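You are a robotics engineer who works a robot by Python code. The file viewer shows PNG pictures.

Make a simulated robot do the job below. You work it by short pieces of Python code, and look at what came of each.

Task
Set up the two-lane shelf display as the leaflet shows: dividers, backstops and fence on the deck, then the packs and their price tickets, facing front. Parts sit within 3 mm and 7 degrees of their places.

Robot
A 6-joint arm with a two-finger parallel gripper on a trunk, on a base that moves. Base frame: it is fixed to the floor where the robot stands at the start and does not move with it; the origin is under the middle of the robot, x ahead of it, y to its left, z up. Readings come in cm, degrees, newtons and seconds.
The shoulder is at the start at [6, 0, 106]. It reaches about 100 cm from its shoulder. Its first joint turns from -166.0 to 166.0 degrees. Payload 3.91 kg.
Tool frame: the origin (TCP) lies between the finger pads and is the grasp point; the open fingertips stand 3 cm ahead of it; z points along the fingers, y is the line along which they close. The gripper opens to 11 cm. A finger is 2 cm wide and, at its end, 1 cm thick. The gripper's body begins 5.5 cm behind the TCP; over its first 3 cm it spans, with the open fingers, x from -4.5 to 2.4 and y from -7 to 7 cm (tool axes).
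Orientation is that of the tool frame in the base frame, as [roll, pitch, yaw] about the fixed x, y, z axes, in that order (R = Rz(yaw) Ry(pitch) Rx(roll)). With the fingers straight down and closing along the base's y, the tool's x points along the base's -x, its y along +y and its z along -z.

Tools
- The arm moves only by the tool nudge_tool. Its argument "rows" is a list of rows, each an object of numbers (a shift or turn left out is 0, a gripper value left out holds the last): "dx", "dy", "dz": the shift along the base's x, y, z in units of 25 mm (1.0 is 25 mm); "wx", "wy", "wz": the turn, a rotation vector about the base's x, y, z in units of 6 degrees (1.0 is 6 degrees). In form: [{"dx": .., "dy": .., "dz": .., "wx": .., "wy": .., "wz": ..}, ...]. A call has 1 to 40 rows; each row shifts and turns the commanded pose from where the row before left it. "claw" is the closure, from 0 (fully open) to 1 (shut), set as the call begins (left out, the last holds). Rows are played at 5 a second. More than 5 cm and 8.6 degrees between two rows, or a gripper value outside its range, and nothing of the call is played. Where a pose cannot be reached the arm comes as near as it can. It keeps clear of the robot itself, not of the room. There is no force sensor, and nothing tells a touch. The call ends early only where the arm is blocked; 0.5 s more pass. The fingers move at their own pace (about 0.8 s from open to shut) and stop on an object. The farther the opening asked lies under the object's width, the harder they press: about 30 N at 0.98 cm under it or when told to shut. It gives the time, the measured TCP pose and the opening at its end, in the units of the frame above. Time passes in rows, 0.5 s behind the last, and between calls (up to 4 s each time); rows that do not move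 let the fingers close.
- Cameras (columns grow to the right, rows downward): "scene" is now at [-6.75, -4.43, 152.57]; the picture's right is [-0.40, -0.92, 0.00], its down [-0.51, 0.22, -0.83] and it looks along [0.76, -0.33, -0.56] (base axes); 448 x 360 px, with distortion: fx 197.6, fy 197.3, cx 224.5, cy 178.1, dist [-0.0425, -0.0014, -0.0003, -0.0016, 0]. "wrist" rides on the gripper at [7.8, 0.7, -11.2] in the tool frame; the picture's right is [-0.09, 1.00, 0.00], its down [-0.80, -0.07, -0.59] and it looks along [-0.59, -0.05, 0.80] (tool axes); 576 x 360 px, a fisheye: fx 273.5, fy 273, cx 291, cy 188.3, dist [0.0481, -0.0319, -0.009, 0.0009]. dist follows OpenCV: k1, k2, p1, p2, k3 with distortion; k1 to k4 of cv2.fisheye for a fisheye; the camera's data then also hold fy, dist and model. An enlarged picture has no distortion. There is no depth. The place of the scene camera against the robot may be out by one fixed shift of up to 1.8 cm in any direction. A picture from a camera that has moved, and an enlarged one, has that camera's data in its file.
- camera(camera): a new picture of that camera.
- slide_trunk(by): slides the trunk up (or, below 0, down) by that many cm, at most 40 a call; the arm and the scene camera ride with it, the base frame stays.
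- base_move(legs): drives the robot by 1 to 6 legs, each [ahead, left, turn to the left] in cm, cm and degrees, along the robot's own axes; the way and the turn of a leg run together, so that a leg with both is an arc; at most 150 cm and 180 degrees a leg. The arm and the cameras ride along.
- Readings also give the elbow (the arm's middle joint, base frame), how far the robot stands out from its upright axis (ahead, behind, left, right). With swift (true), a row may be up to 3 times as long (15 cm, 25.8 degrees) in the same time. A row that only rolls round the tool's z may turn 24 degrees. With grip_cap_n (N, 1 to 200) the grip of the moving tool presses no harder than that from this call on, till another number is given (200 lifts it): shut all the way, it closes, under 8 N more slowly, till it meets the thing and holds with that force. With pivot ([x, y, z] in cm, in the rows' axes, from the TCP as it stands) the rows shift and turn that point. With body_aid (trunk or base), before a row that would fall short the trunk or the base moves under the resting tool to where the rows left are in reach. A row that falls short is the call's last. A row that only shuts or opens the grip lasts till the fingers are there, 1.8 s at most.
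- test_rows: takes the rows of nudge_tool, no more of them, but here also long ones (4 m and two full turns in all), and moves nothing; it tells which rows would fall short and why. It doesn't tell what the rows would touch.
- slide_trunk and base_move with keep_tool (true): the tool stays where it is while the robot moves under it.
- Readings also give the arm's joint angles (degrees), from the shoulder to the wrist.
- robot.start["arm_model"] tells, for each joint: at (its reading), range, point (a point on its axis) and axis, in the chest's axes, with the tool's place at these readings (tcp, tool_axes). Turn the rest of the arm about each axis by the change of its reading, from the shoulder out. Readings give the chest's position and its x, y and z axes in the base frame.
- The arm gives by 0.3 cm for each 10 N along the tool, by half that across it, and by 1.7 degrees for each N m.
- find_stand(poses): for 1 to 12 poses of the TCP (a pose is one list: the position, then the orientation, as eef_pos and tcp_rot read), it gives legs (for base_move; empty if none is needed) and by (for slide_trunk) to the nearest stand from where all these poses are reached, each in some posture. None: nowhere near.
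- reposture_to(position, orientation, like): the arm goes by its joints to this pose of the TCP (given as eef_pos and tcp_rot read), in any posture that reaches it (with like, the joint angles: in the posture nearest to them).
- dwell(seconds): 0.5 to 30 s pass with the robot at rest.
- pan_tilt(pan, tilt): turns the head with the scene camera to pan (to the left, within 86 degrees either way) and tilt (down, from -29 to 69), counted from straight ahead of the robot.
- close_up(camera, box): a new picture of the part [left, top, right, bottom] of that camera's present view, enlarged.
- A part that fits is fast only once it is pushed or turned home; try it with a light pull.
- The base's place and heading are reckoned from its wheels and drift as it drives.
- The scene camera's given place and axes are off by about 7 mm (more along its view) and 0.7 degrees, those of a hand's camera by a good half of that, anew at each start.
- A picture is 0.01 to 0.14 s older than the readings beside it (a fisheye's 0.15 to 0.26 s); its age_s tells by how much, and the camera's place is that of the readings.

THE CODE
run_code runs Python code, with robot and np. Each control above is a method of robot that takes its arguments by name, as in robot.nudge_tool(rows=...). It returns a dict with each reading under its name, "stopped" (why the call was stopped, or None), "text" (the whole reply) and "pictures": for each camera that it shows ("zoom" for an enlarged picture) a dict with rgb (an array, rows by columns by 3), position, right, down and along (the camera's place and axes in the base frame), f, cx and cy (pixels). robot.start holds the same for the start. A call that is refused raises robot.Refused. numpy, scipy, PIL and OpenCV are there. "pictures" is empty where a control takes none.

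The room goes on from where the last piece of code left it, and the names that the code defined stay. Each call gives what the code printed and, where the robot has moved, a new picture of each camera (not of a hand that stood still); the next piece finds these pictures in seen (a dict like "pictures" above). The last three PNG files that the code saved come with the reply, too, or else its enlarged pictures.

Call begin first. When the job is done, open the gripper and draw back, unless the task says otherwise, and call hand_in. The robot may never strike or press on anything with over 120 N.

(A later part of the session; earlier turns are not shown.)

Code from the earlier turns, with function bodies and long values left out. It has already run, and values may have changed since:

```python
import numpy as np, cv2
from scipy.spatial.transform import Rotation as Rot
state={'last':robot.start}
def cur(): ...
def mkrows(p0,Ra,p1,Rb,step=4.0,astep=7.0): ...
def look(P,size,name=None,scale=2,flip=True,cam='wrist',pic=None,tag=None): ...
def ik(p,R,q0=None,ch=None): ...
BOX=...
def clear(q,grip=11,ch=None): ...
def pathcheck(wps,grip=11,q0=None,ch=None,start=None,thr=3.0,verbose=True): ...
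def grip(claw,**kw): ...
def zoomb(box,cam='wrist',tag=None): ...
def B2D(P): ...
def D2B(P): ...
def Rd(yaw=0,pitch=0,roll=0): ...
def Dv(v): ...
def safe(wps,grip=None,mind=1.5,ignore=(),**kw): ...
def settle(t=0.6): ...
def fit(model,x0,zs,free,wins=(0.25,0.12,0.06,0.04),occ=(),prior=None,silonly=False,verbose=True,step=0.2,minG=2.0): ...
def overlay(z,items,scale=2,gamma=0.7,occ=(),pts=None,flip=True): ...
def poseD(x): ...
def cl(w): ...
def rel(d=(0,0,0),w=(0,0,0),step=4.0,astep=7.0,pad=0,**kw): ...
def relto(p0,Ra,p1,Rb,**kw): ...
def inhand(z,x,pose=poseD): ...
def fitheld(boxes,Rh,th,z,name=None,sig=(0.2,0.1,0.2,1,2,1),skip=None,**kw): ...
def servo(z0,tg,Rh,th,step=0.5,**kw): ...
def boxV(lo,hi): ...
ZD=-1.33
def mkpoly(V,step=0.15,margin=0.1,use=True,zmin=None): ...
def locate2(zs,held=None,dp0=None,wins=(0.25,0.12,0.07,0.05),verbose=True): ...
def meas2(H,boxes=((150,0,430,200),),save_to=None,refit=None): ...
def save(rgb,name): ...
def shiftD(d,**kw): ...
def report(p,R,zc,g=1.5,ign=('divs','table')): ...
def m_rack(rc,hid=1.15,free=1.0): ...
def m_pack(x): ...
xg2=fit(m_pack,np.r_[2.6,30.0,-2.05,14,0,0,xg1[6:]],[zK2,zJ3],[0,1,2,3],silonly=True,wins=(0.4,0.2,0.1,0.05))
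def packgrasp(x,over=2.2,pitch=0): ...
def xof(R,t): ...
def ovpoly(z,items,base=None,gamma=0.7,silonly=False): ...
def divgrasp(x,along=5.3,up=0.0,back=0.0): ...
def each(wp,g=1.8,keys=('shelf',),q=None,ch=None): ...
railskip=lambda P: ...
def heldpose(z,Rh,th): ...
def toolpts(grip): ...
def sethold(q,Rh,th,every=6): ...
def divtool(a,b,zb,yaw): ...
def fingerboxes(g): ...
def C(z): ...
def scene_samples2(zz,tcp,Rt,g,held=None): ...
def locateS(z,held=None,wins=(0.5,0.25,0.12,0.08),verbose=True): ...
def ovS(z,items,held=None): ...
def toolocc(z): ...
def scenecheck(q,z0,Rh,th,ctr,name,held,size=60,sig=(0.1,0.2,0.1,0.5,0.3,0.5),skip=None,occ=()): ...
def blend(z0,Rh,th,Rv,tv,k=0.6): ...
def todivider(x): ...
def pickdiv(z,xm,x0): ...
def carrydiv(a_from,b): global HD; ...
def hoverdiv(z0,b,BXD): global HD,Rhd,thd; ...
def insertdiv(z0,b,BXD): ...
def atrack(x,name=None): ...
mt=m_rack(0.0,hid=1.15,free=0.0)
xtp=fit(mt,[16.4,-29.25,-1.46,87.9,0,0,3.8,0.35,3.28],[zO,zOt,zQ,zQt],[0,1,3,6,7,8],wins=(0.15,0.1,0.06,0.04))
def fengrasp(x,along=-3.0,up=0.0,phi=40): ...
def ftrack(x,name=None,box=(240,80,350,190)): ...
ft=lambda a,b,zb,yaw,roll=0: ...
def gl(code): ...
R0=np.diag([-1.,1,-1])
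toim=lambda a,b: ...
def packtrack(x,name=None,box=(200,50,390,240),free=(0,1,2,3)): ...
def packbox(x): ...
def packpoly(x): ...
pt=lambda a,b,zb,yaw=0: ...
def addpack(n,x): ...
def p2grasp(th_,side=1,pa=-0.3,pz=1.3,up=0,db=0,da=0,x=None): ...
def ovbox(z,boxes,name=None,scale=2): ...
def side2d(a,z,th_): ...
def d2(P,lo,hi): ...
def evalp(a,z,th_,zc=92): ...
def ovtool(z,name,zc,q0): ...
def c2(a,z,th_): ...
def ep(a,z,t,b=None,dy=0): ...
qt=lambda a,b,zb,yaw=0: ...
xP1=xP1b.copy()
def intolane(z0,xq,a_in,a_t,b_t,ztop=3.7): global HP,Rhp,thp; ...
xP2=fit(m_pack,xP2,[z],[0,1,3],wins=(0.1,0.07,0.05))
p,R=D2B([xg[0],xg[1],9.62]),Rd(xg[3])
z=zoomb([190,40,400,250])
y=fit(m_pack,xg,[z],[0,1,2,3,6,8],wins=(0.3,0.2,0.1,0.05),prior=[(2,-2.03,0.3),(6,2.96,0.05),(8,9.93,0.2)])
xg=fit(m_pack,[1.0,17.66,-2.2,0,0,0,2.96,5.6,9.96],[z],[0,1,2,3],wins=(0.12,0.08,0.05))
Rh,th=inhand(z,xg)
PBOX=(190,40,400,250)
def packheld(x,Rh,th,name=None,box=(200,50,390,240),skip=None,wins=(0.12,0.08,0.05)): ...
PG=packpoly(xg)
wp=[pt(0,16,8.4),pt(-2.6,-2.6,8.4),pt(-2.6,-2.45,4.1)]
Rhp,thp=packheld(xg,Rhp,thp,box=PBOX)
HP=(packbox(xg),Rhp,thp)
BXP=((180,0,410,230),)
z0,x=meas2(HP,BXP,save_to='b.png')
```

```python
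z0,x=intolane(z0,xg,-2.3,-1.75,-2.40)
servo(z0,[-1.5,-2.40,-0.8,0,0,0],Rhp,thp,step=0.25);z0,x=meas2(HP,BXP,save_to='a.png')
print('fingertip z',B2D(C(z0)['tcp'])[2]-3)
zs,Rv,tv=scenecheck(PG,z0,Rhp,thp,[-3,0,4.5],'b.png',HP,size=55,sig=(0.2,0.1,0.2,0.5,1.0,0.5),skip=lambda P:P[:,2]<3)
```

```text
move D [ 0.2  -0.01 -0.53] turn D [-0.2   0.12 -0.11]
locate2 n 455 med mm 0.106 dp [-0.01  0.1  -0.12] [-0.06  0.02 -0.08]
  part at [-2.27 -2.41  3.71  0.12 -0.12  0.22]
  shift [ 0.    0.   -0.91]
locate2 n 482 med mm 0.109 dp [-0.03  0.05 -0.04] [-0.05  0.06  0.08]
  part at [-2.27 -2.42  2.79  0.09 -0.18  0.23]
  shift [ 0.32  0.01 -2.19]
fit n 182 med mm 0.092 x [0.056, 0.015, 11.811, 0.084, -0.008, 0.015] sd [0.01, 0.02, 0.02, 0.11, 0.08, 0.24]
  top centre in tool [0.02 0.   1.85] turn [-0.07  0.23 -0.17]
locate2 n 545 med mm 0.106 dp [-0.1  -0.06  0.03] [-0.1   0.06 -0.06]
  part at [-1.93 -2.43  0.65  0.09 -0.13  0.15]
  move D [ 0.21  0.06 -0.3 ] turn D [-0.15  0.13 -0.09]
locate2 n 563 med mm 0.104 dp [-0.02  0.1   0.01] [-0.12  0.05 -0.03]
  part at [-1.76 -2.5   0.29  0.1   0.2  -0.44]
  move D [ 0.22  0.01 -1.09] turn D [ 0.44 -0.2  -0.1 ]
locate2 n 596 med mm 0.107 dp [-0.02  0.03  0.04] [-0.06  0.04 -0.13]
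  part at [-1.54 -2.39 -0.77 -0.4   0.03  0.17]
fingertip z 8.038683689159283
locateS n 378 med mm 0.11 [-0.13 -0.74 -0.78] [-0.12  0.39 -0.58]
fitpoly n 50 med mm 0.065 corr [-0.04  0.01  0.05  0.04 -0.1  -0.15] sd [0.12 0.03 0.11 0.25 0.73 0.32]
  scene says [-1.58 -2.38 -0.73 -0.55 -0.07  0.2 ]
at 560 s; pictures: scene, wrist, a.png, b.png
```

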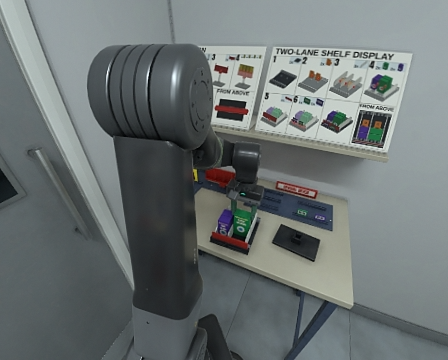

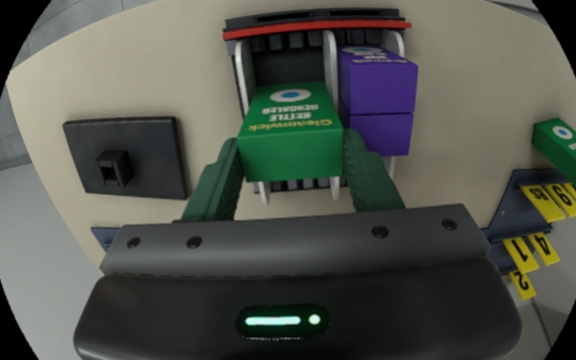

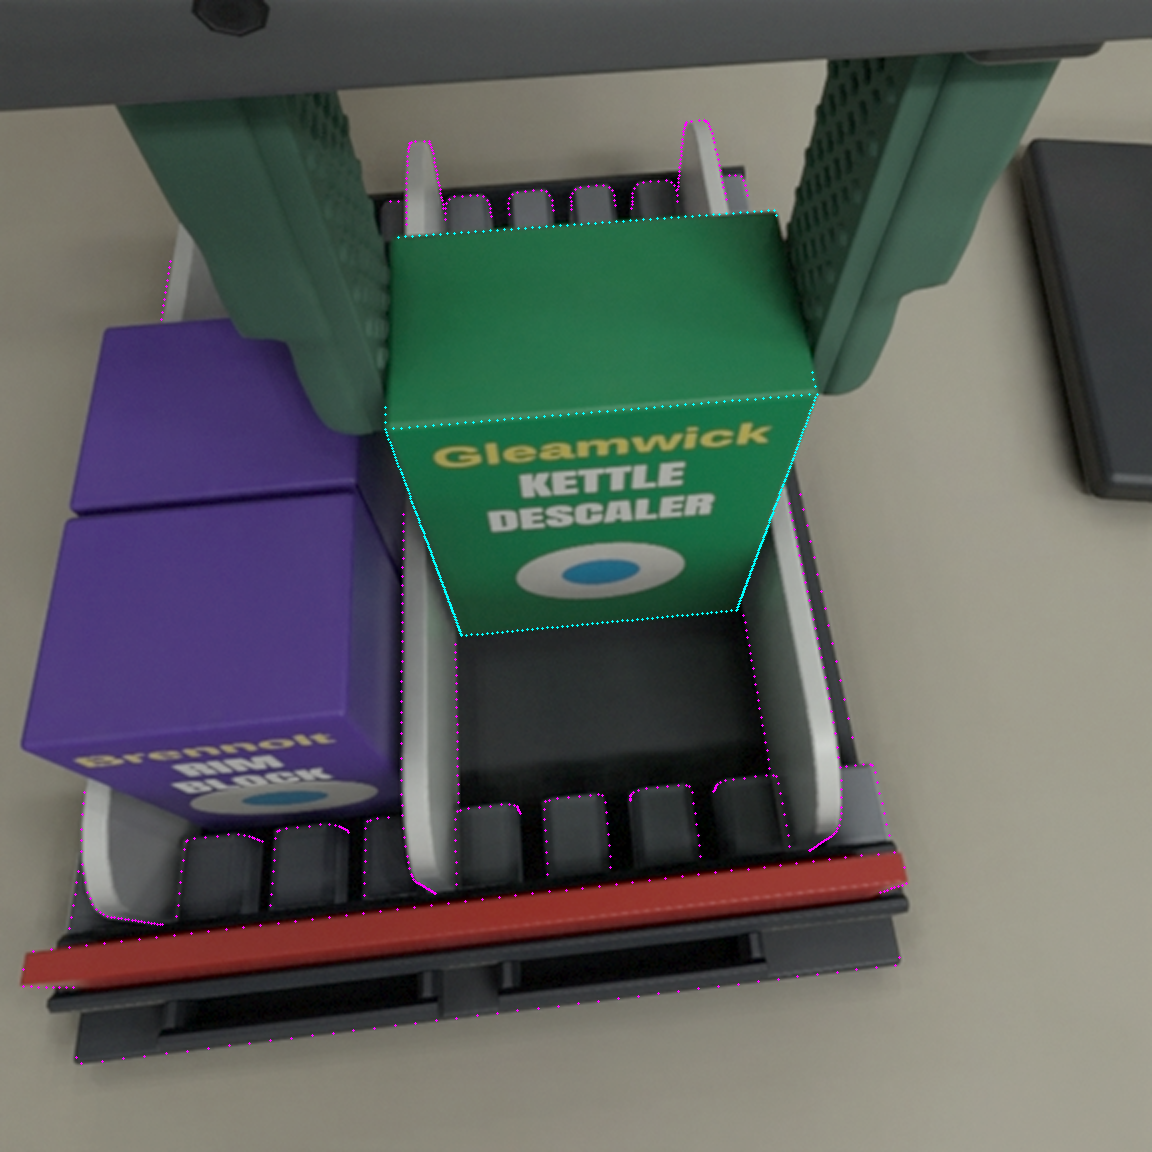

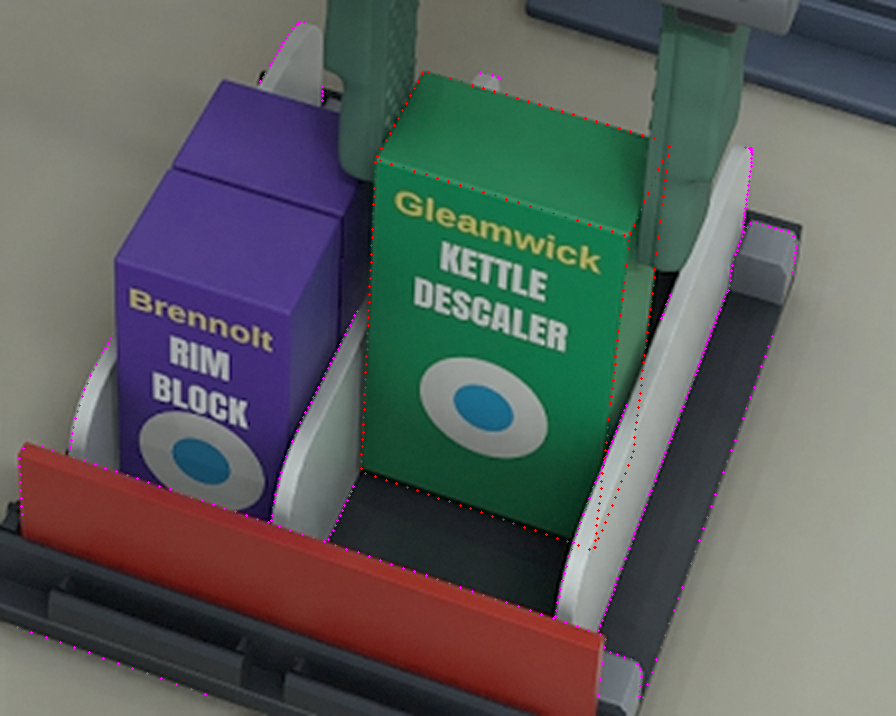

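```python
def setdown(x,a_t,b_t):
    rel(Dv([(a_t-x[0])*0.8,(b_t-x[1])*0.6,-1.12-x[2]]),[0,0,-x[3]*0.6],step=0.15);z0,x=meas2(HP,BXP)
    shiftD([(a_t-x[0])*0.6,(b_t-x[1])*0.6,-1.42-x[2]],step=0.1);z0,x=meas2(HP,BXP)
    return z0,x
z0,x=setdown(x,-1.47,-2.40)
assert abs(x[0]+1.47)<0.09 and abs(x[1]+2.4)<0.09 and x[2]<-1.2
r=grip(cl(6.6));sethold(None,None,None)
shiftD([0,0,4.5],step=0.8);settle()
xG1=np.r_[x[0],x[1],ZD+0.03,0,0,0,xg[6:]];addpack('G1',xG1)
z=zoomb([180,0,410,230]);locate2(z)
xG1=fit(m_pack,xG1,[z],[0,1,3],wins=(0.1,0.07,0.05));addpack('G1',xG1)
save(overlay(z,[(m_pack,xG1),(m_pack,xP1),(m_pack,xP2)]),'a.png')
```

```text
locate2 n 601 med mm 0.111 dp [-0.03  0.04  0.06] [ 0.    0.11 -0.06]
  part at [-1.49 -2.37 -1.11  0.06  0.07  0.19]
  shift [ 0.01 -0.02 -0.31]
locate2 n 617 med mm 0.171 dp [-0.08  0.12  0.04] [ 0.04  0.13 -0.1 ]
  part at [-1.41 -2.43 -1.46  0.1  -0.02  0.05]
  shift [0.  0.  4.5]
locate2 n 737 med mm 0.119 dp [0.07 0.04 0.01] [-0.06  0.03 -0.05]
fit n 168 med mm 0.1 x [-1.479, -2.41, -1.3, 0.215, 0.0, 0.0, 2.96, 5.6, 9.96] sd [0.0, 0.01, 0.16]
at 567 s; pictures: scene, wrist, a.png
```

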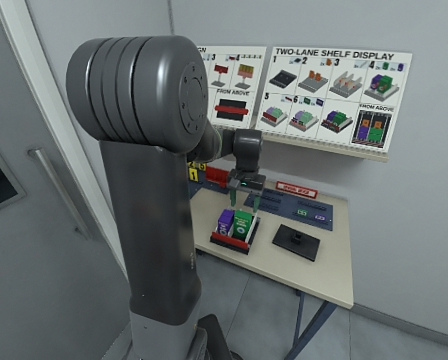

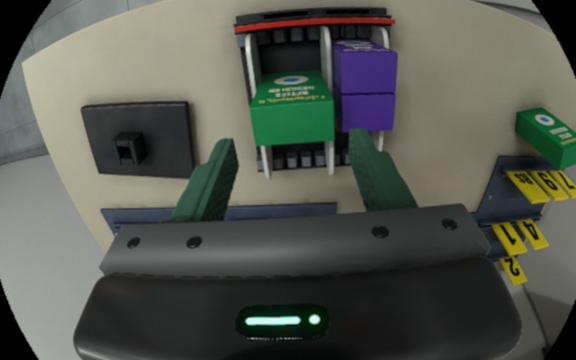

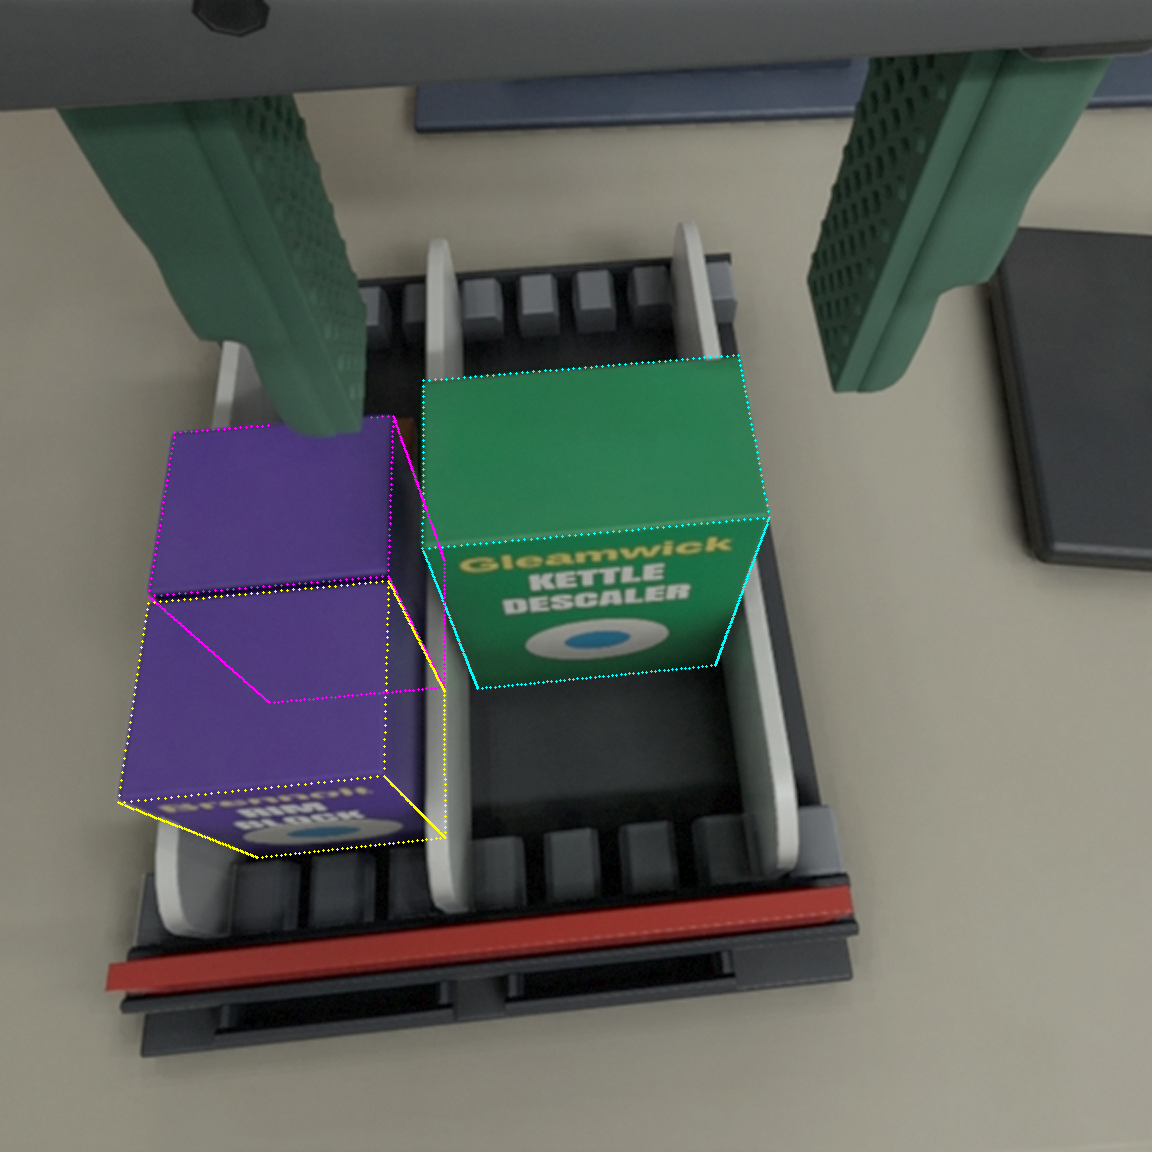

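```python
xg=np.r_[xg2[:2],-2.2,xg2[3],0,0,2.96,5.6,9.96]
r=grip(cl(7.4))
p,R=packgrasp(xg,over=-2.2)
r=safe([(D2B([0,10,15.5]),Rd(0)),(D2B([2.6,30,14.5]),R),(p,R)],mind=1.5);settle()
z,y,Rh,th=packtrack(xg,'a.png',box=(180,30,410,260))
```

```text
q end [ 5.53 39.4   0.   66.39 -0.04 74.24 29.39] {'g2': (1.8, 'T[-1.0, -3.7, 3.0]')}
t 569.4 pos [68.05, -18.14, 105.39] rot [-180.0, 0.1, 133.5] grip 7.39 J [23.2, 24.2, 0.0, 85.7, -0.1, 70.0, 23.4] stopped None
t 571.6 pos [84.59, -5.95, 104.61] rot [180.0, 0.2, 145.1] grip 7.39 J [5.5, 38.1, 0.0, 65.6, 0.0, 76.1, 29.6] stopped None
t 572.3 pos [84.49, -6.01, 102.9] rot [179.9, -0.4, 145.0] grip 7.39 J [5.7, 39.2, 0.0, 66.7, 0.2, 74.5, 29.4] stopped None
fit n 206 med mm 0.078 x [2.736, 30.338, -2.127, 12.374, 0.0, 0.0, 2.96, 5.6, 9.96] sd [0.01, 0.0, 0.02, 0.19]
  top centre in tool [-0.14  0.17  5.1 ] turn [ 0.01 -0.3  -0.91]
at 573 s; pictures: scene, wrist, a.png
```

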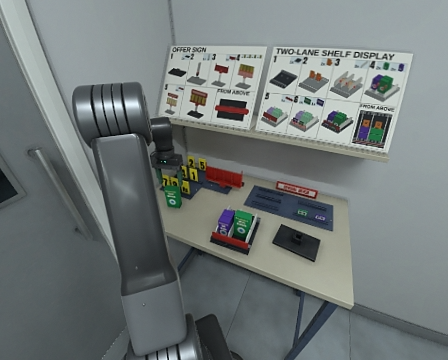

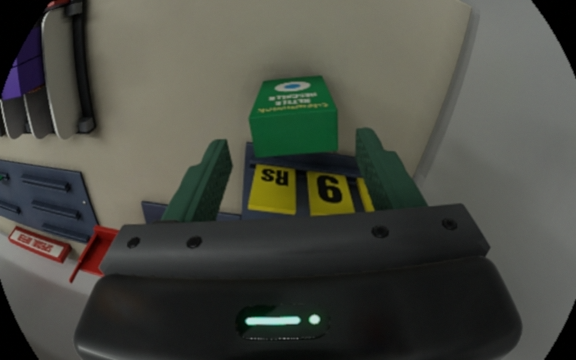

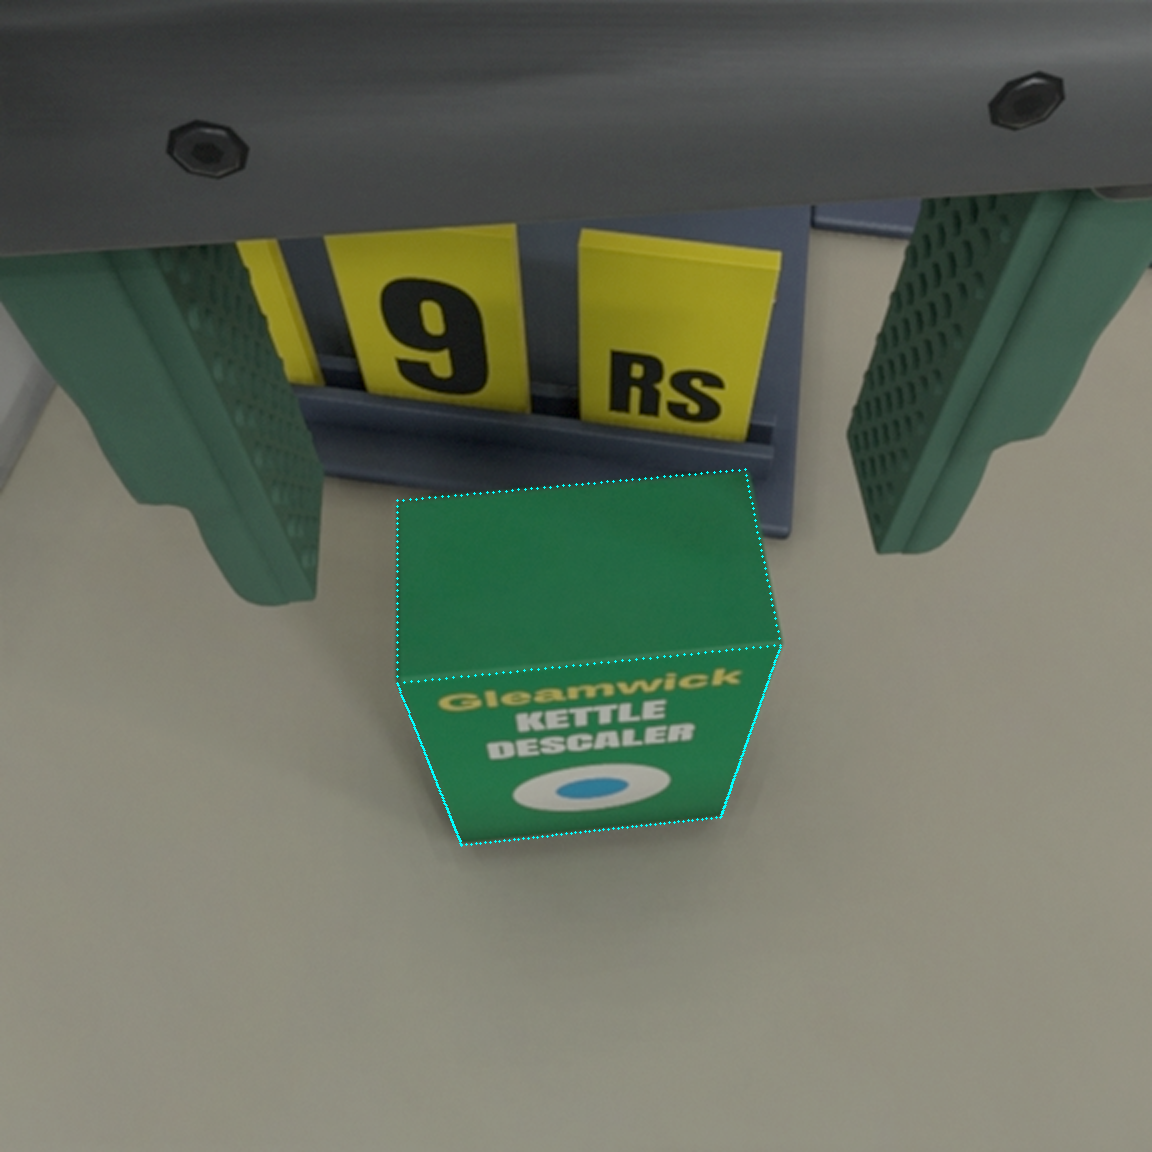

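```python
xg=y.copy();BOX.pop('g2')
p,R=packgrasp(xg,over=1.2);pathcheck([(p,R)],grip=7.4)
relto(C(z)['tcp'],C(z)['R'],p,R,step=1.0);settle()
z,y,Rh,th=packtrack(xg,box=PBOX)
e=Rh@[0,0,y[8]]+th;assert abs(e[1])<0.25 and abs(e[0])<0.25 and 1.6<e[2]<2.05
if abs(e[1])>0.08: rel(C(z)['R'][:,1]*e[1]*0.8);settle();z,y,Rh,th=packtrack(xg,box=PBOX)
r=grip(cl(6.1));r=grip(1.0,grip_cap_n=20);settle();print(state['last']['grip_width'])
shiftD([0,0,1.0],step=0.3);settle()
Rhp,thp=packheld(xg,Rh,th,'a.png',box=PBOX,wins=(0.2,0.12,0.06))
```

```text
q end [ 5.56 41.38  0.   68.61  0.   69.98 28.65] {'cards': (2.7, 'T[-1.0, -4.7, 3.0]')}
  move D [ 0.07  0.19 -3.3 ] turn D [ 0.05 -0.3   0.91]
fit n 177 med mm 0.061 x [2.887, 30.363, -2.09, 12.23, 0.0, 0.0, 2.96, 5.6, 9.96] sd [0.01, 0.0, 0.02, 0.24]
  top centre in tool [-0.06 -0.05  1.79] turn [0.06 0.02 0.29]
5.59
  shift [0. 0. 1.]
fit n 181 med mm 0.08 x [-0.095, 0.004, 11.832, -0.088, 0.172, -0.023] sd [0.01, 0.01, 0.03, 0.13, 0.08, 0.2]
  top centre in tool [-0.13 -0.    1.87] turn [-0.03  0.19  0.27]
at 581 s; pictures: scene, wrist, a.png
```

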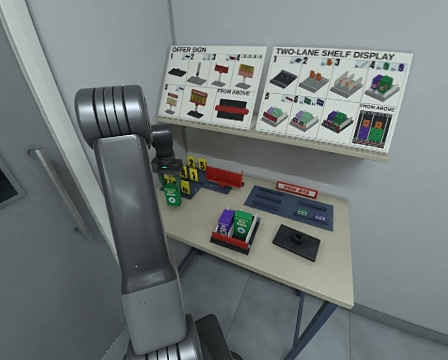

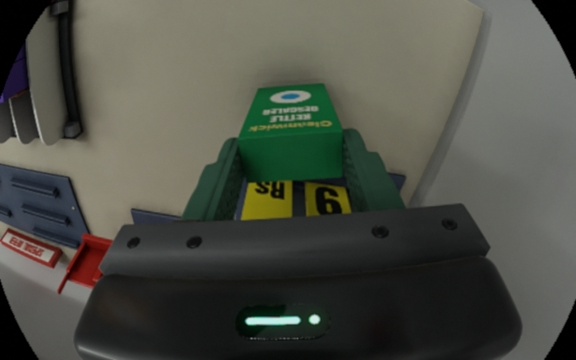

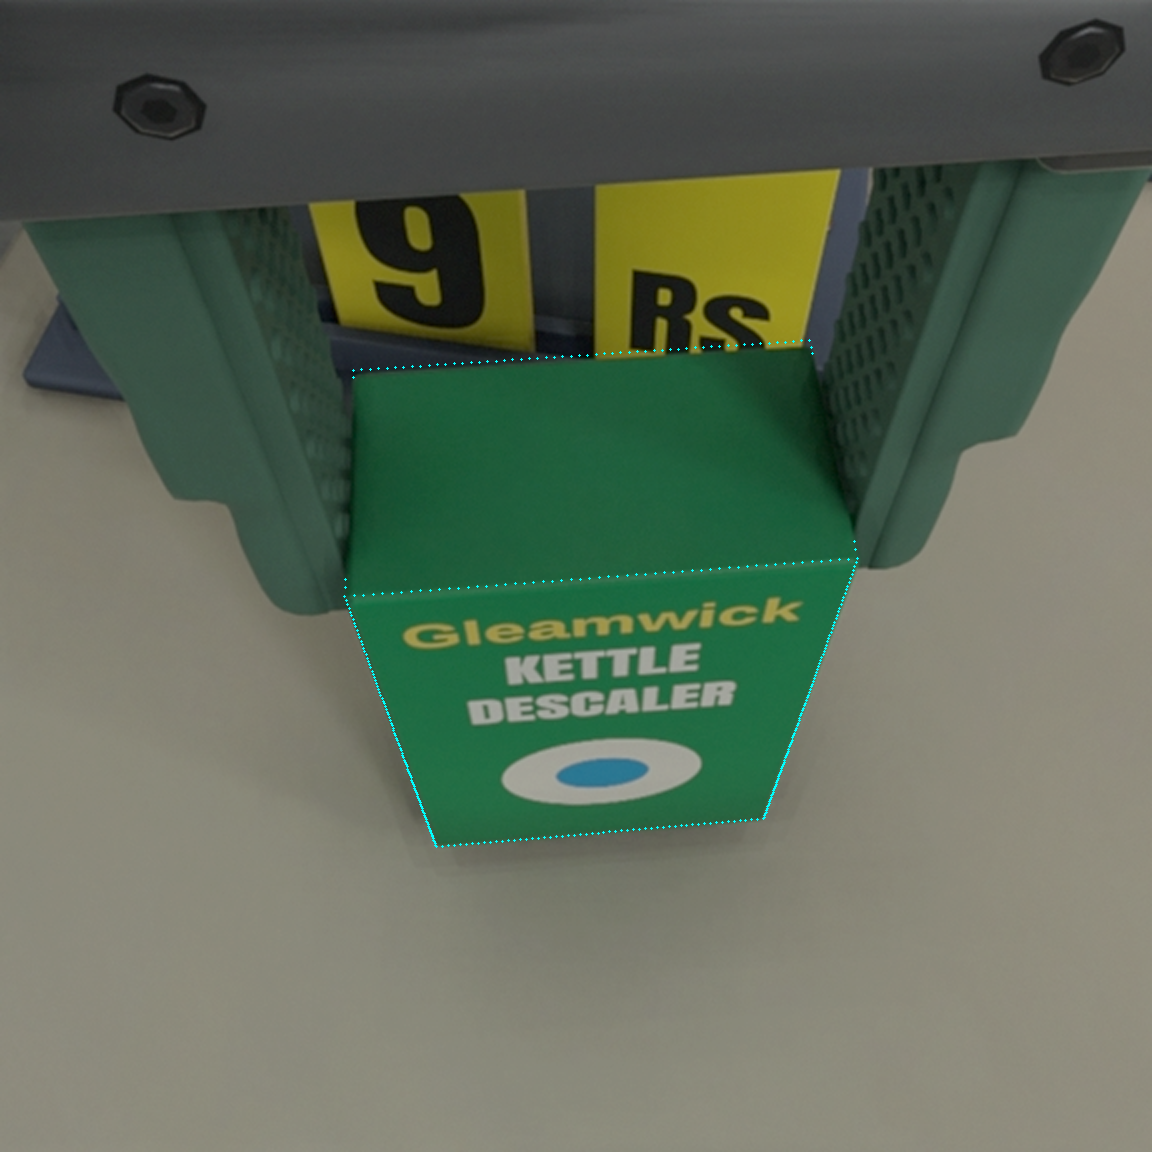

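```python
sethold(PG,Rhp,thp,every=3);HP=(packbox(xg),Rhp,thp)
wp=[pt(1,28,2,10),pt(-5,15,8.6),pt(-5.4,-2.6,8.6),pt(-5.3,-2.45,4.1)]
r=safe(wp,mind=0.4,step=1.8)
Rhp,thp=packheld(xg,Rhp,thp,box=PBOX);HP=(packbox(xg),Rhp,thp)
z0,x=meas2(HP,BXP)
z0,x=intolane(z0,xg,-5.1,-4.56,-2.40)
zs,Rv,tv=scenecheck(PG,z0,Rhp,thp,[-3,0,4.5],'b.png',HP,size=55,sig=(0.2,0.1,0.2,0.5,1.0,0.5),skip=lambda P:P[:,2]<3.5)
```

```text
q end [37.57 15.55  0.   96.09 -0.03 68.14  8.76] {'table': (2.3, 'T[-1.6, -2.4, 11.8]'), 'dM': (0.6, 'T[-1.0, 2.8, 11.8]'), 'dR': (0.6, 'T[1.4, -2.7, 11.8]'), 'fence': (1.7, 'T[1.4, 2.7, 11.8]'), 'P1': (1.2, 'T[-1.6, 2.8, 11.2]'), 'P2': (0.7, 'T[-1.6, 2.8, 11.2]'), 'G1': (0.7, 'T[-1.6, -2.8, 7.5]')}
t 581.9 pos [81.81, -6.35, 103.8] rot [179.9, 0.2, 144.1] grip 5.59 J [6.2, 35.2, 0.0, 71.8, -0.1, 72.7, 29.8] stopped None
t 584.2 pos [68.14, -10.72, 110.59] rot [-179.7, 0.4, 133.6] grip 5.59 J [14.0, 17.4, 0.0, 85.8, -0.5, 76.5, 32.7] stopped None
t 587.2 pos [55.46, -22.64, 110.54] rot [-180.0, 0.4, 133.6] grip 5.59 J [37.4, 12.6, 0.0, 91.7, -0.2, 75.3, 9.2] stopped None
t 588.2 pos [55.3, -22.71, 105.71] rot [-180.0, -0.2, 133.9] grip 5.59 J [37.6, 15.7, 0.0, 96.2, 0.1, 68.2, 8.5] stopped None
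fit n 184 med mm 0.073 x [-0.099, 0.007, 11.927, -0.053, -0.154, -0.211] sd [0.01, 0.01, 0.02, 0.11, 0.08, 0.26]
  top centre in tool [-0.11 -0.01  1.97] turn [-0.08  0.03  0.06]
locate2 n 493 med mm 0.131 dp [0.04 0.04 0.04] [ 0.01  0.09 -0.14]
  part at [-5.33 -2.54  3.9   0.37  0.14  0.09]
  move D [ 0.2   0.16 -0.2 ] turn D [-0.09 -0.14 -0.37]
locate2 n 495 med mm 0.129 dp [0.03 0.11 0.03] [-0.02  0.03 -0.  ]
  part at [-5.11 -2.34  3.71 -0.17  0.25  0.08]
  shift [ 0.   -0.04 -0.91]
locate2 n 484 med mm 0.125 dp [-0.02  0.17 -0.02] [-0.04  0.07 -0.05]
  part at [-5.12 -2.48  2.71 -0.15  0.24  0.12]
  shift [ 0.36  0.06 -2.11]
fit n 177 med mm 0.065 x [-0.106, -0.027, 11.958, 0.244, -0.014, -0.071] sd [0.01, 0.01, 0.02, 0.08, 0.07, 0.17]
  top centre in tool [-0.11  0.    2.  ] turn [ 0.17  0.02 -0.01]
locate2 n 385 med mm 0.111 dp [-0.08  0.08 -0.04] [-0.03  0.12  0.03]
  part at [-4.72 -2.39  0.66 -0.07  0.23 -0.11]
  move D [ 0.11 -0.04 -0.31] turn D [ 0.11 -0.23  0.07]
locate2 n 410 med mm 0.107 dp [-0.08  0.05  0.  ] [ 0.    0.12 -0.13]
  part at [-4.48 -2.41  0.35 -0.05 -0.2   0.07]
locateS n 322 med mm 0.116 [-0.06 -0.71 -0.85] [-0.14  0.4  -0.63]
fitpoly n 48 med mm 0.088 corr [ 0.03  0.07 -0.03  0.07  0.16  0.03] sd [0.11 0.03 0.11 0.28 0.74 0.38]
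  scene says [-4.45 -2.34  0.32 -0.01 -0.04  0.14]
at 596 s; pictures: scene, wrist, a.png, b.png
```

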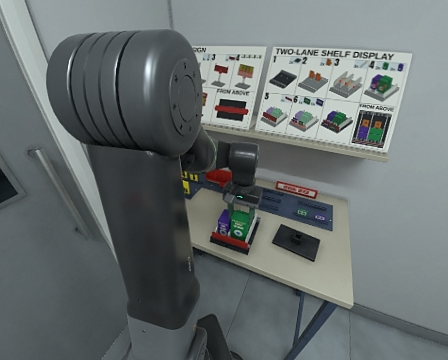

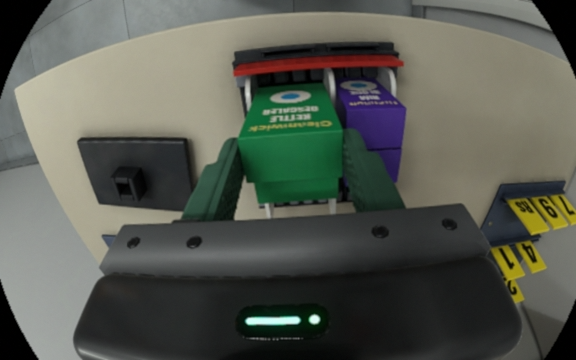

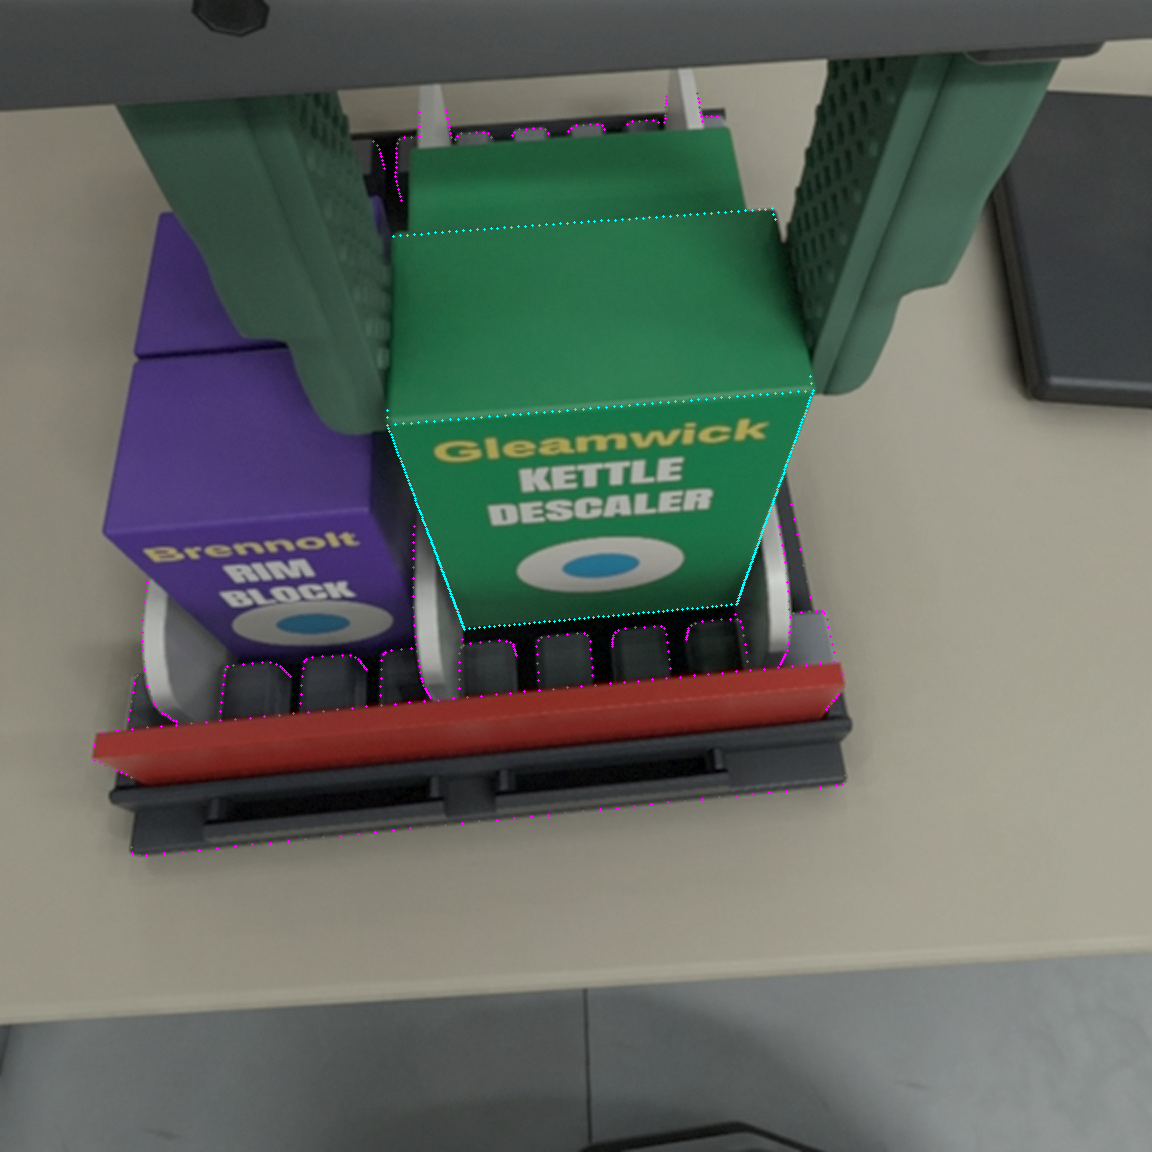

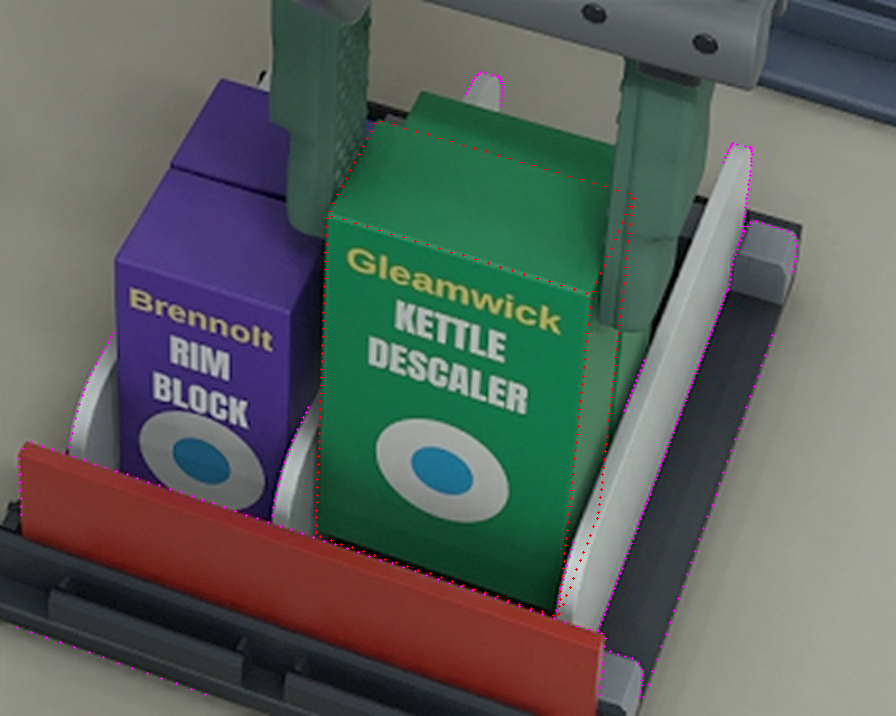

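```python
shiftD([(-4.56-x[0]),(-2.40-x[1])*0.7,-0.5-x[2]],step=0.15);z0,x=meas2(HP,BXP);assert x[2]<-0.3
z0,x=setdown(x,-4.55,-2.40)
assert abs(x[0]+4.55)<0.1 and abs(x[1]+2.4)<0.1 and x[2]<-1.2
r=grip(cl(6.6));sethold(None,None,None)
shiftD([0,0,3],step=0.8);shiftD([1.5,2.4,2.5],step=1.0);settle()
xG2=np.r_[x[0],x[1],ZD+0.03,0,0,0,xg[6:]];addpack('G2',xG2)
r=grip(0.0)
z=zoomb([180,0,410,230]);locate2(z)
m_top=lambda x:(*m_pack(x)[:3],lambda P,bi,ei:P[:,2]<x[8]-0.1)
out={}
for n,x_ in dict(P1=xP1,P2=xP2,G1=xG1,G2=xG2).items(): print(n,end=' ');out[n]=fit(m_top,x_,[z],[0,1,3],wins=(0.1,0.07,0.05))
save(overlay(z,[(m_top,v) for v in out.values()]),'a.png')
```

```text
shift [-0.08  0.01 -0.85]
locate2 n 297 med mm 0.098 dp [-0.05  0.13 -0.02] [ 0.02  0.06 -0.13]
  part at [-4.59 -2.38 -0.5  -0.04 -0.19  0.05]
locate2 n 292 med mm 0.097 dp [ 0.03  0.05 -0.03] [-0.    0.07  0.06]
  part at [-4.57 -2.44 -1.09 -0.08 -0.19  0.06]
  shift [ 0.01  0.03 -0.33]
locate2 n 332 med mm 0.095 dp [-0.04 -0.02  0.03] [-0.05  0.07 -0.07]
  part at [-4.5  -2.38 -1.45 -0.05 -0.17  0.06]
  shift [0 0 3]
  shift [1.5 2.4 2.5]
locate2 n 784 med mm 0.127 dp [0.02 0.03 0.04] [-0.02  0.02 -0.05]
P1 fit n 59 med mm 0.094 x [-1.348, 3.232, -1.28, 0.178, 0.0, 0.0, 2.959, 4.021, 8.428] sd [0.01, 0.01, 0.3]
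P2 fit n 58 med mm 0.101 x [-4.429, 3.177, -1.28, -0.012, 0.0, 0.0, 2.96, 4.02, 8.43] sd [0.01, 0.01, 0.47]
G1 fit n 73 med mm 0.097 x [-1.484, -2.402, -1.3, 0.083, 0.0, 0.0, 2.96, 5.6, 9.96] sd [0.01, 0.01, 0.24]
G2 fit n 68 med mm 0.142 x [-4.456, -2.29, -1.3, 0.447, 0.0, 0.0, 2.96, 5.6, 9.96] sd [0.01, 0.01, 0.32]
at 608 s; pictures: scene, wrist, a.png
```

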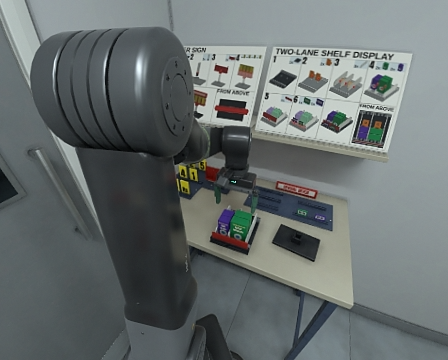

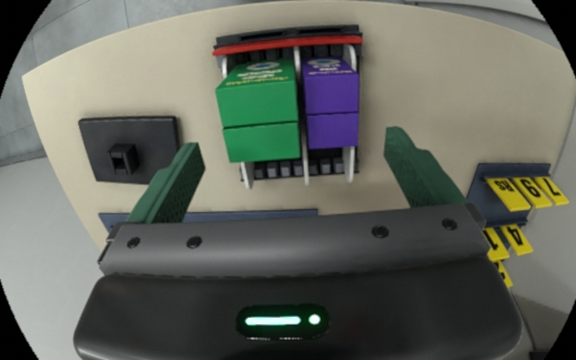

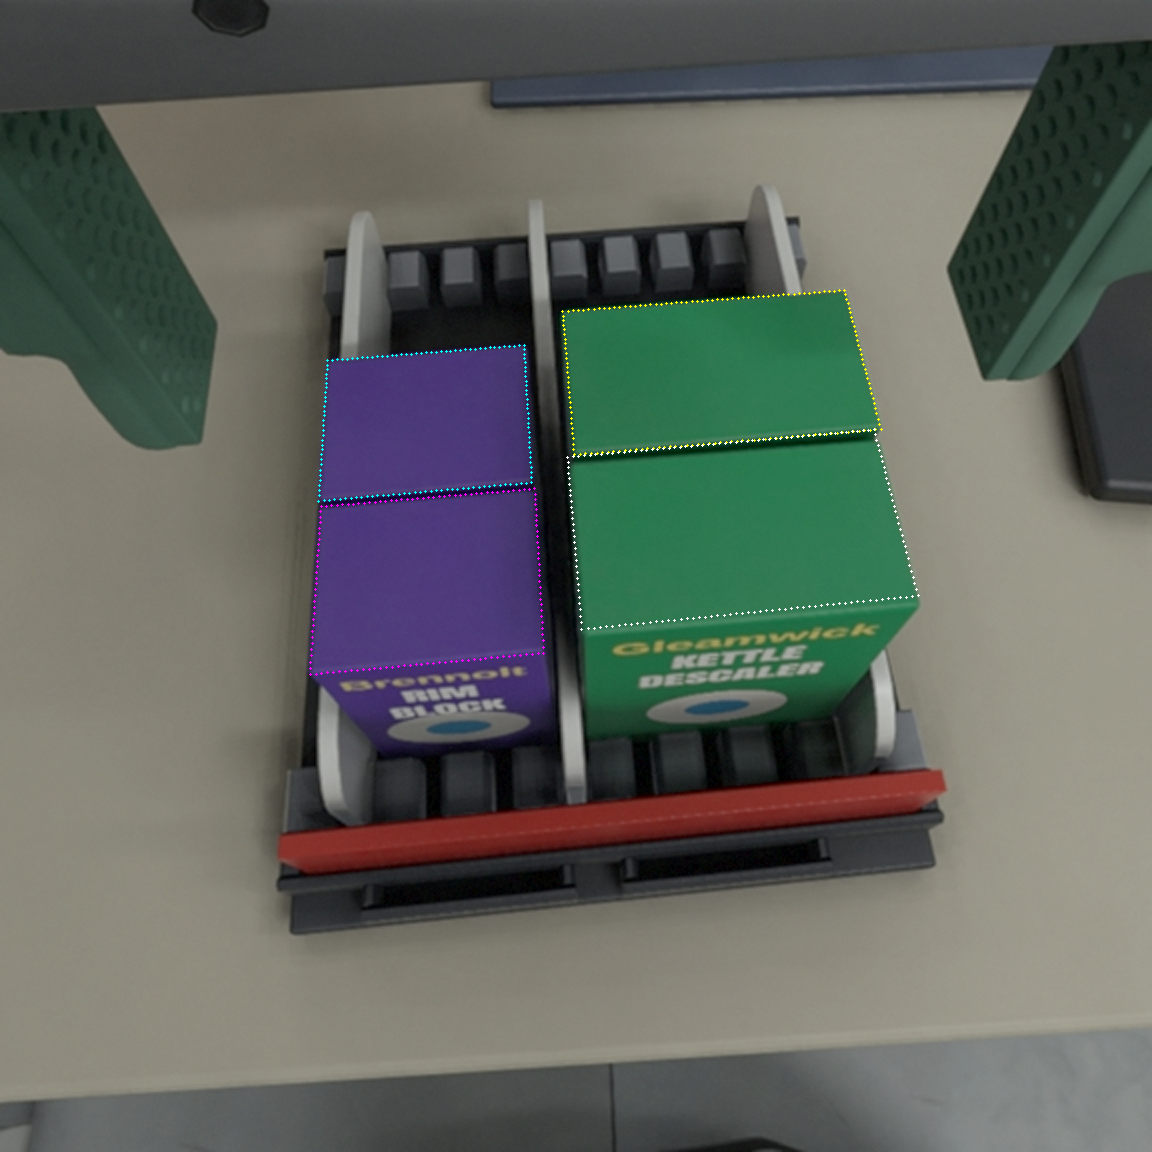

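```python
xP1,xP2,xG1=out['P1'],out['P2'],out['G1'];xG2=out['G2'].copy();xG2[0]=-4.55
for n,x_ in dict(P1=xP1,P2=xP2,G1=xG1,G2=xG2).items(): addpack(n,x_)
TW,TT,THH=3.79,0.30,3.25
TKB=[([-TW/2,-TT/2,0],[TW/2,TT/2,THH])];TK=mkpoly(boxV(*TKB[0]),step=0.12,margin=0.08)
def tkgrasp(x,up=0.0,back=0.0,th_=10):
    R,t=poseD(x);GR=Rd(x[3]-90,th_);c=t+R@[0,-0.31+back,1.63+up];return c-GR@[-1,0,3],GR
xt=xtp.copy();xt[3]=88.0
r=grip(cl(5.0))
wp=[(D2B([0,-12,14]),Rd(0,5)),tkgrasp(xt,up=5,back=5),tkgrasp(xt,up=2.4,back=1.0)]
r=safe(wp,mind=0.7);settle()
zt1=zoomb([215,20,375,180]);zt1['dp']=np.zeros(6)
mt=m_rack(0.0,hid=1.55,free=0.0)
y=fit(mt,xt,[zt1],[0,1,2,3],wins=(0.3,0.15,0.08,0.05),prior=[(2,-1.46,0.1)])
save(overlay(zt1,[(mt,y)]),'a.png')
for b in (3.195,-2.395):
    p,R=tkgrasp([-8.625,b,ZD,90,0,0]);print(B2D(p));report(p,R,state['last']['chest position'][2],g=3.8,ign=('table',))
```

```text
q end [ 66.61  49.22   0.    61.68   3.54  59.61 -19.57] {'shelf': (-0.2, 'L4'), 'tickets': (0.7, 'T[-1.0, 3.5, 3.0]'), 'G1': (2.8, 'T[1.0, 3.5, 3.0]')}
Traceback (most recent call last):
  File "code165", line 10, in <module>
    r=safe(wp,mind=0.7);settle()
  File "code25", line 21, in safe
    assert ok and min(v[0] for k,v in worst.items() if k not in ignore)>mind,'too near'
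           ^^^^^^^^^^^^^^^^^^^^^^^^^^^^^^^^^^^^^^^^^^^^^^^^^^^^^^^^^^^^^^^^^
AssertionError: too near
at 611 s; pictures: scene, wrist
```

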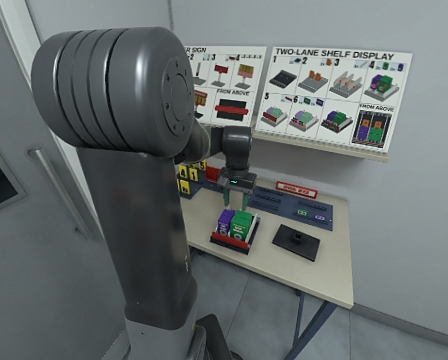

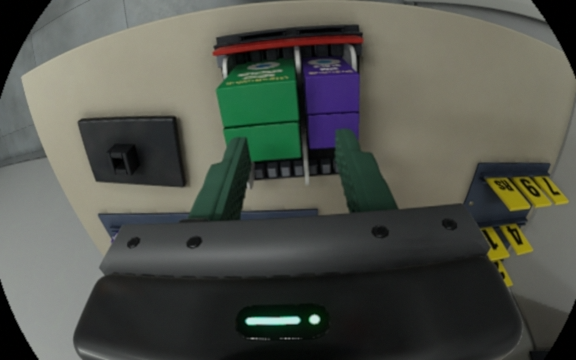

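```python
for th_ in (10,13,16):
    for up in (0,1.6):
        p,R=tkgrasp(xt,up=up,th_=th_);q,e=ik(p,R,[66,49,0,62,3,60,-20]);c=clear(q,4.5);print(th_,up,q,c['shelf'])
    p,R=tkgrasp([-8.625,-2.395,ZD,90,0,0],th_=th_);q,e=ik(p,R);c=clear(q,3.8);print('   deck',q,{k:v for k,v in c.items() if v[0]<1.5})
print(robot.test_rows(rows=mkrows(*cur(),*tkgrasp([-8.625,-2.395,ZD,90,0,0],up=3,back=1,th_=13),4,7))['text'])
```

```text
10 0 [ 66.33  51.95   0.    60.71   3.55  57.83 -19.39] (1.5, 'L4')
10 1.6 [ 66.33  50.85   0.    59.98   3.49  59.67 -19.26] (0.0, 'L4')
   deck [ 35.02  20.6    0.   118.88  -3.96  30.78  14.79] {'deck': (0.1, 'T[-1.0, -2.9, 3.0]'), 'dM': (0.9, 'T[-1.0, 2.9, 3.0]'), 'dR': (0.9, 'T[-1.0, -2.9, 3.0]'), 'fence': (-0.2, 'T[-1.0, -2.9, 3.0]'), 'G2': (0.8, 'T[-4.4, -1.4, -5.8]')}
13 0 [ 66.68  50.87   0.    63.14   4.94  53.69 -20.61] (2.1, 'L4')
13 1.6 [ 66.68  49.73   0.    62.45   4.83  55.53 -20.41] (0.7, 'L4')
   deck [ 34.59  19.9    0.   121.26  -6.13  26.24  17.19] {'deck': (0.1, 'T[-1.0, -2.9, 3.0]'), 'dM': (0.9, 'T[-1.0, 2.9, 3.0]'), 'dR': (0.9, 'T[-1.0, -2.9, 3.0]'), 'fence': (-0.2, 'T[-1.0, -2.9, 3.0]'), 'G2': (1.2, 'T[-4.4, -1.4, -5.8]')}
16 0 [ 67.05  49.89   0.    65.45   6.55  49.61 -22.06] (2.8, 'L4')
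16 1.6 [ 67.05  48.71   0.    64.79   6.38  51.44 -21.79] (1.5, 'L4')
   deck [ 34.2   19.39   0.   123.83  -9.4   21.4   20.68] {'deck': (0.1, 'T[-1.0, -2.9, 3.0]'), 'dM': (0.9, 'T[-1.0, 2.9, 3.0]'), 'dR': (0.9, 'T[-1.0, -2.9, 3.0]'), 'fence': (-0.2, 'T[-1.0, -2.9, 3.0]')}
every row is in reach
at 611 s; pictures: scene, wrist
```

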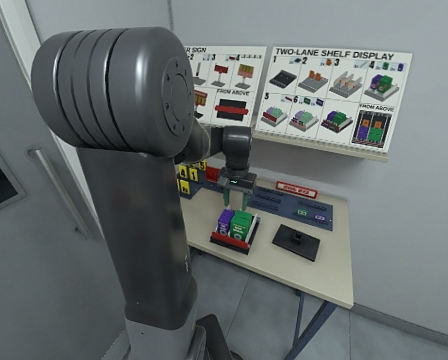

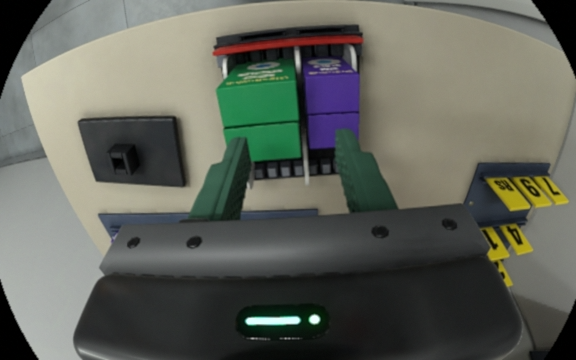

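```python
def tkgrasp(x,up=0.0,back=0.0,th_=14):
    R,t=poseD(x);GR=Rd(x[3]-90,th_);c=t+R@[0,-0.35+back,1.63+up];return c-GR@[-1,0,3],GR
wp=[(D2B([0,-12,14]),Rd(0,5)),tkgrasp(xt,up=6,back=8),tkgrasp(xt,up=0.6,back=4.0),tkgrasp(xt,up=0.6,back=2.5)]
r=safe(wp,mind=0.7);settle()
zt1=zoomb([225,80,365,220]);zt1['dp']=np.zeros(6)
mt=m_rack(0.0,hid=1.7,free=0.0)
y=fit(mt,xt,[zt1],[0,1,2,3],wins=(0.3,0.15,0.08,0.05),prior=[(2,-1.46,0.1)])
save(overlay(zt1,[(mt,y)]),'a.png')
```

```text
q end [ 67.57  47.59   0.    68.52   5.8   50.76 -22.14] {'table': (2.2, 'T[1.0, -3.5, 3.0]'), 'tickets': (1.6, 'T[-1.0, 3.5, 3.0]'), 'G1': (2.8, 'T[1.0, 3.5, 3.0]')}
t 612.5 pos [52.25, -32.98, 104.02] rot [179.7, 5.0, 133.5] grip 4.98 J [51.1, 22.5, 0.0, 90.4, 0.7, 61.9, -4.9] stopped None
t 614.7 pos [44.73, -50.23, 98.95] rot [-179.7, 14.0, 131.9] grip 4.98 J [69.5, 38.0, 0.0, 75.9, 5.9, 53.1, -24.2] stopped None
t 616.3 pos [47.29, -52.97, 93.58] rot [-179.9, 13.9, 131.2] grip 4.98 J [68.0, 45.6, 0.0, 72.2, 5.7, 48.9, -22.4] stopped None
t 617.0 pos [48.63, -54.03, 93.4] rot [-179.8, 13.9, 131.7] grip 4.98 J [67.4, 47.3, 0.0, 69.3, 5.6, 50.2, -22.1] stopped None
fit n 57 med mm 0.049 x [16.401, -29.449, -1.395, 86.793, 0.0, 0.0, 3.797, 0.295, 3.234] sd [0.05, 0.01, 0.04, 0.92]
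at 618 s; pictures: scene, wrist, a.png
```

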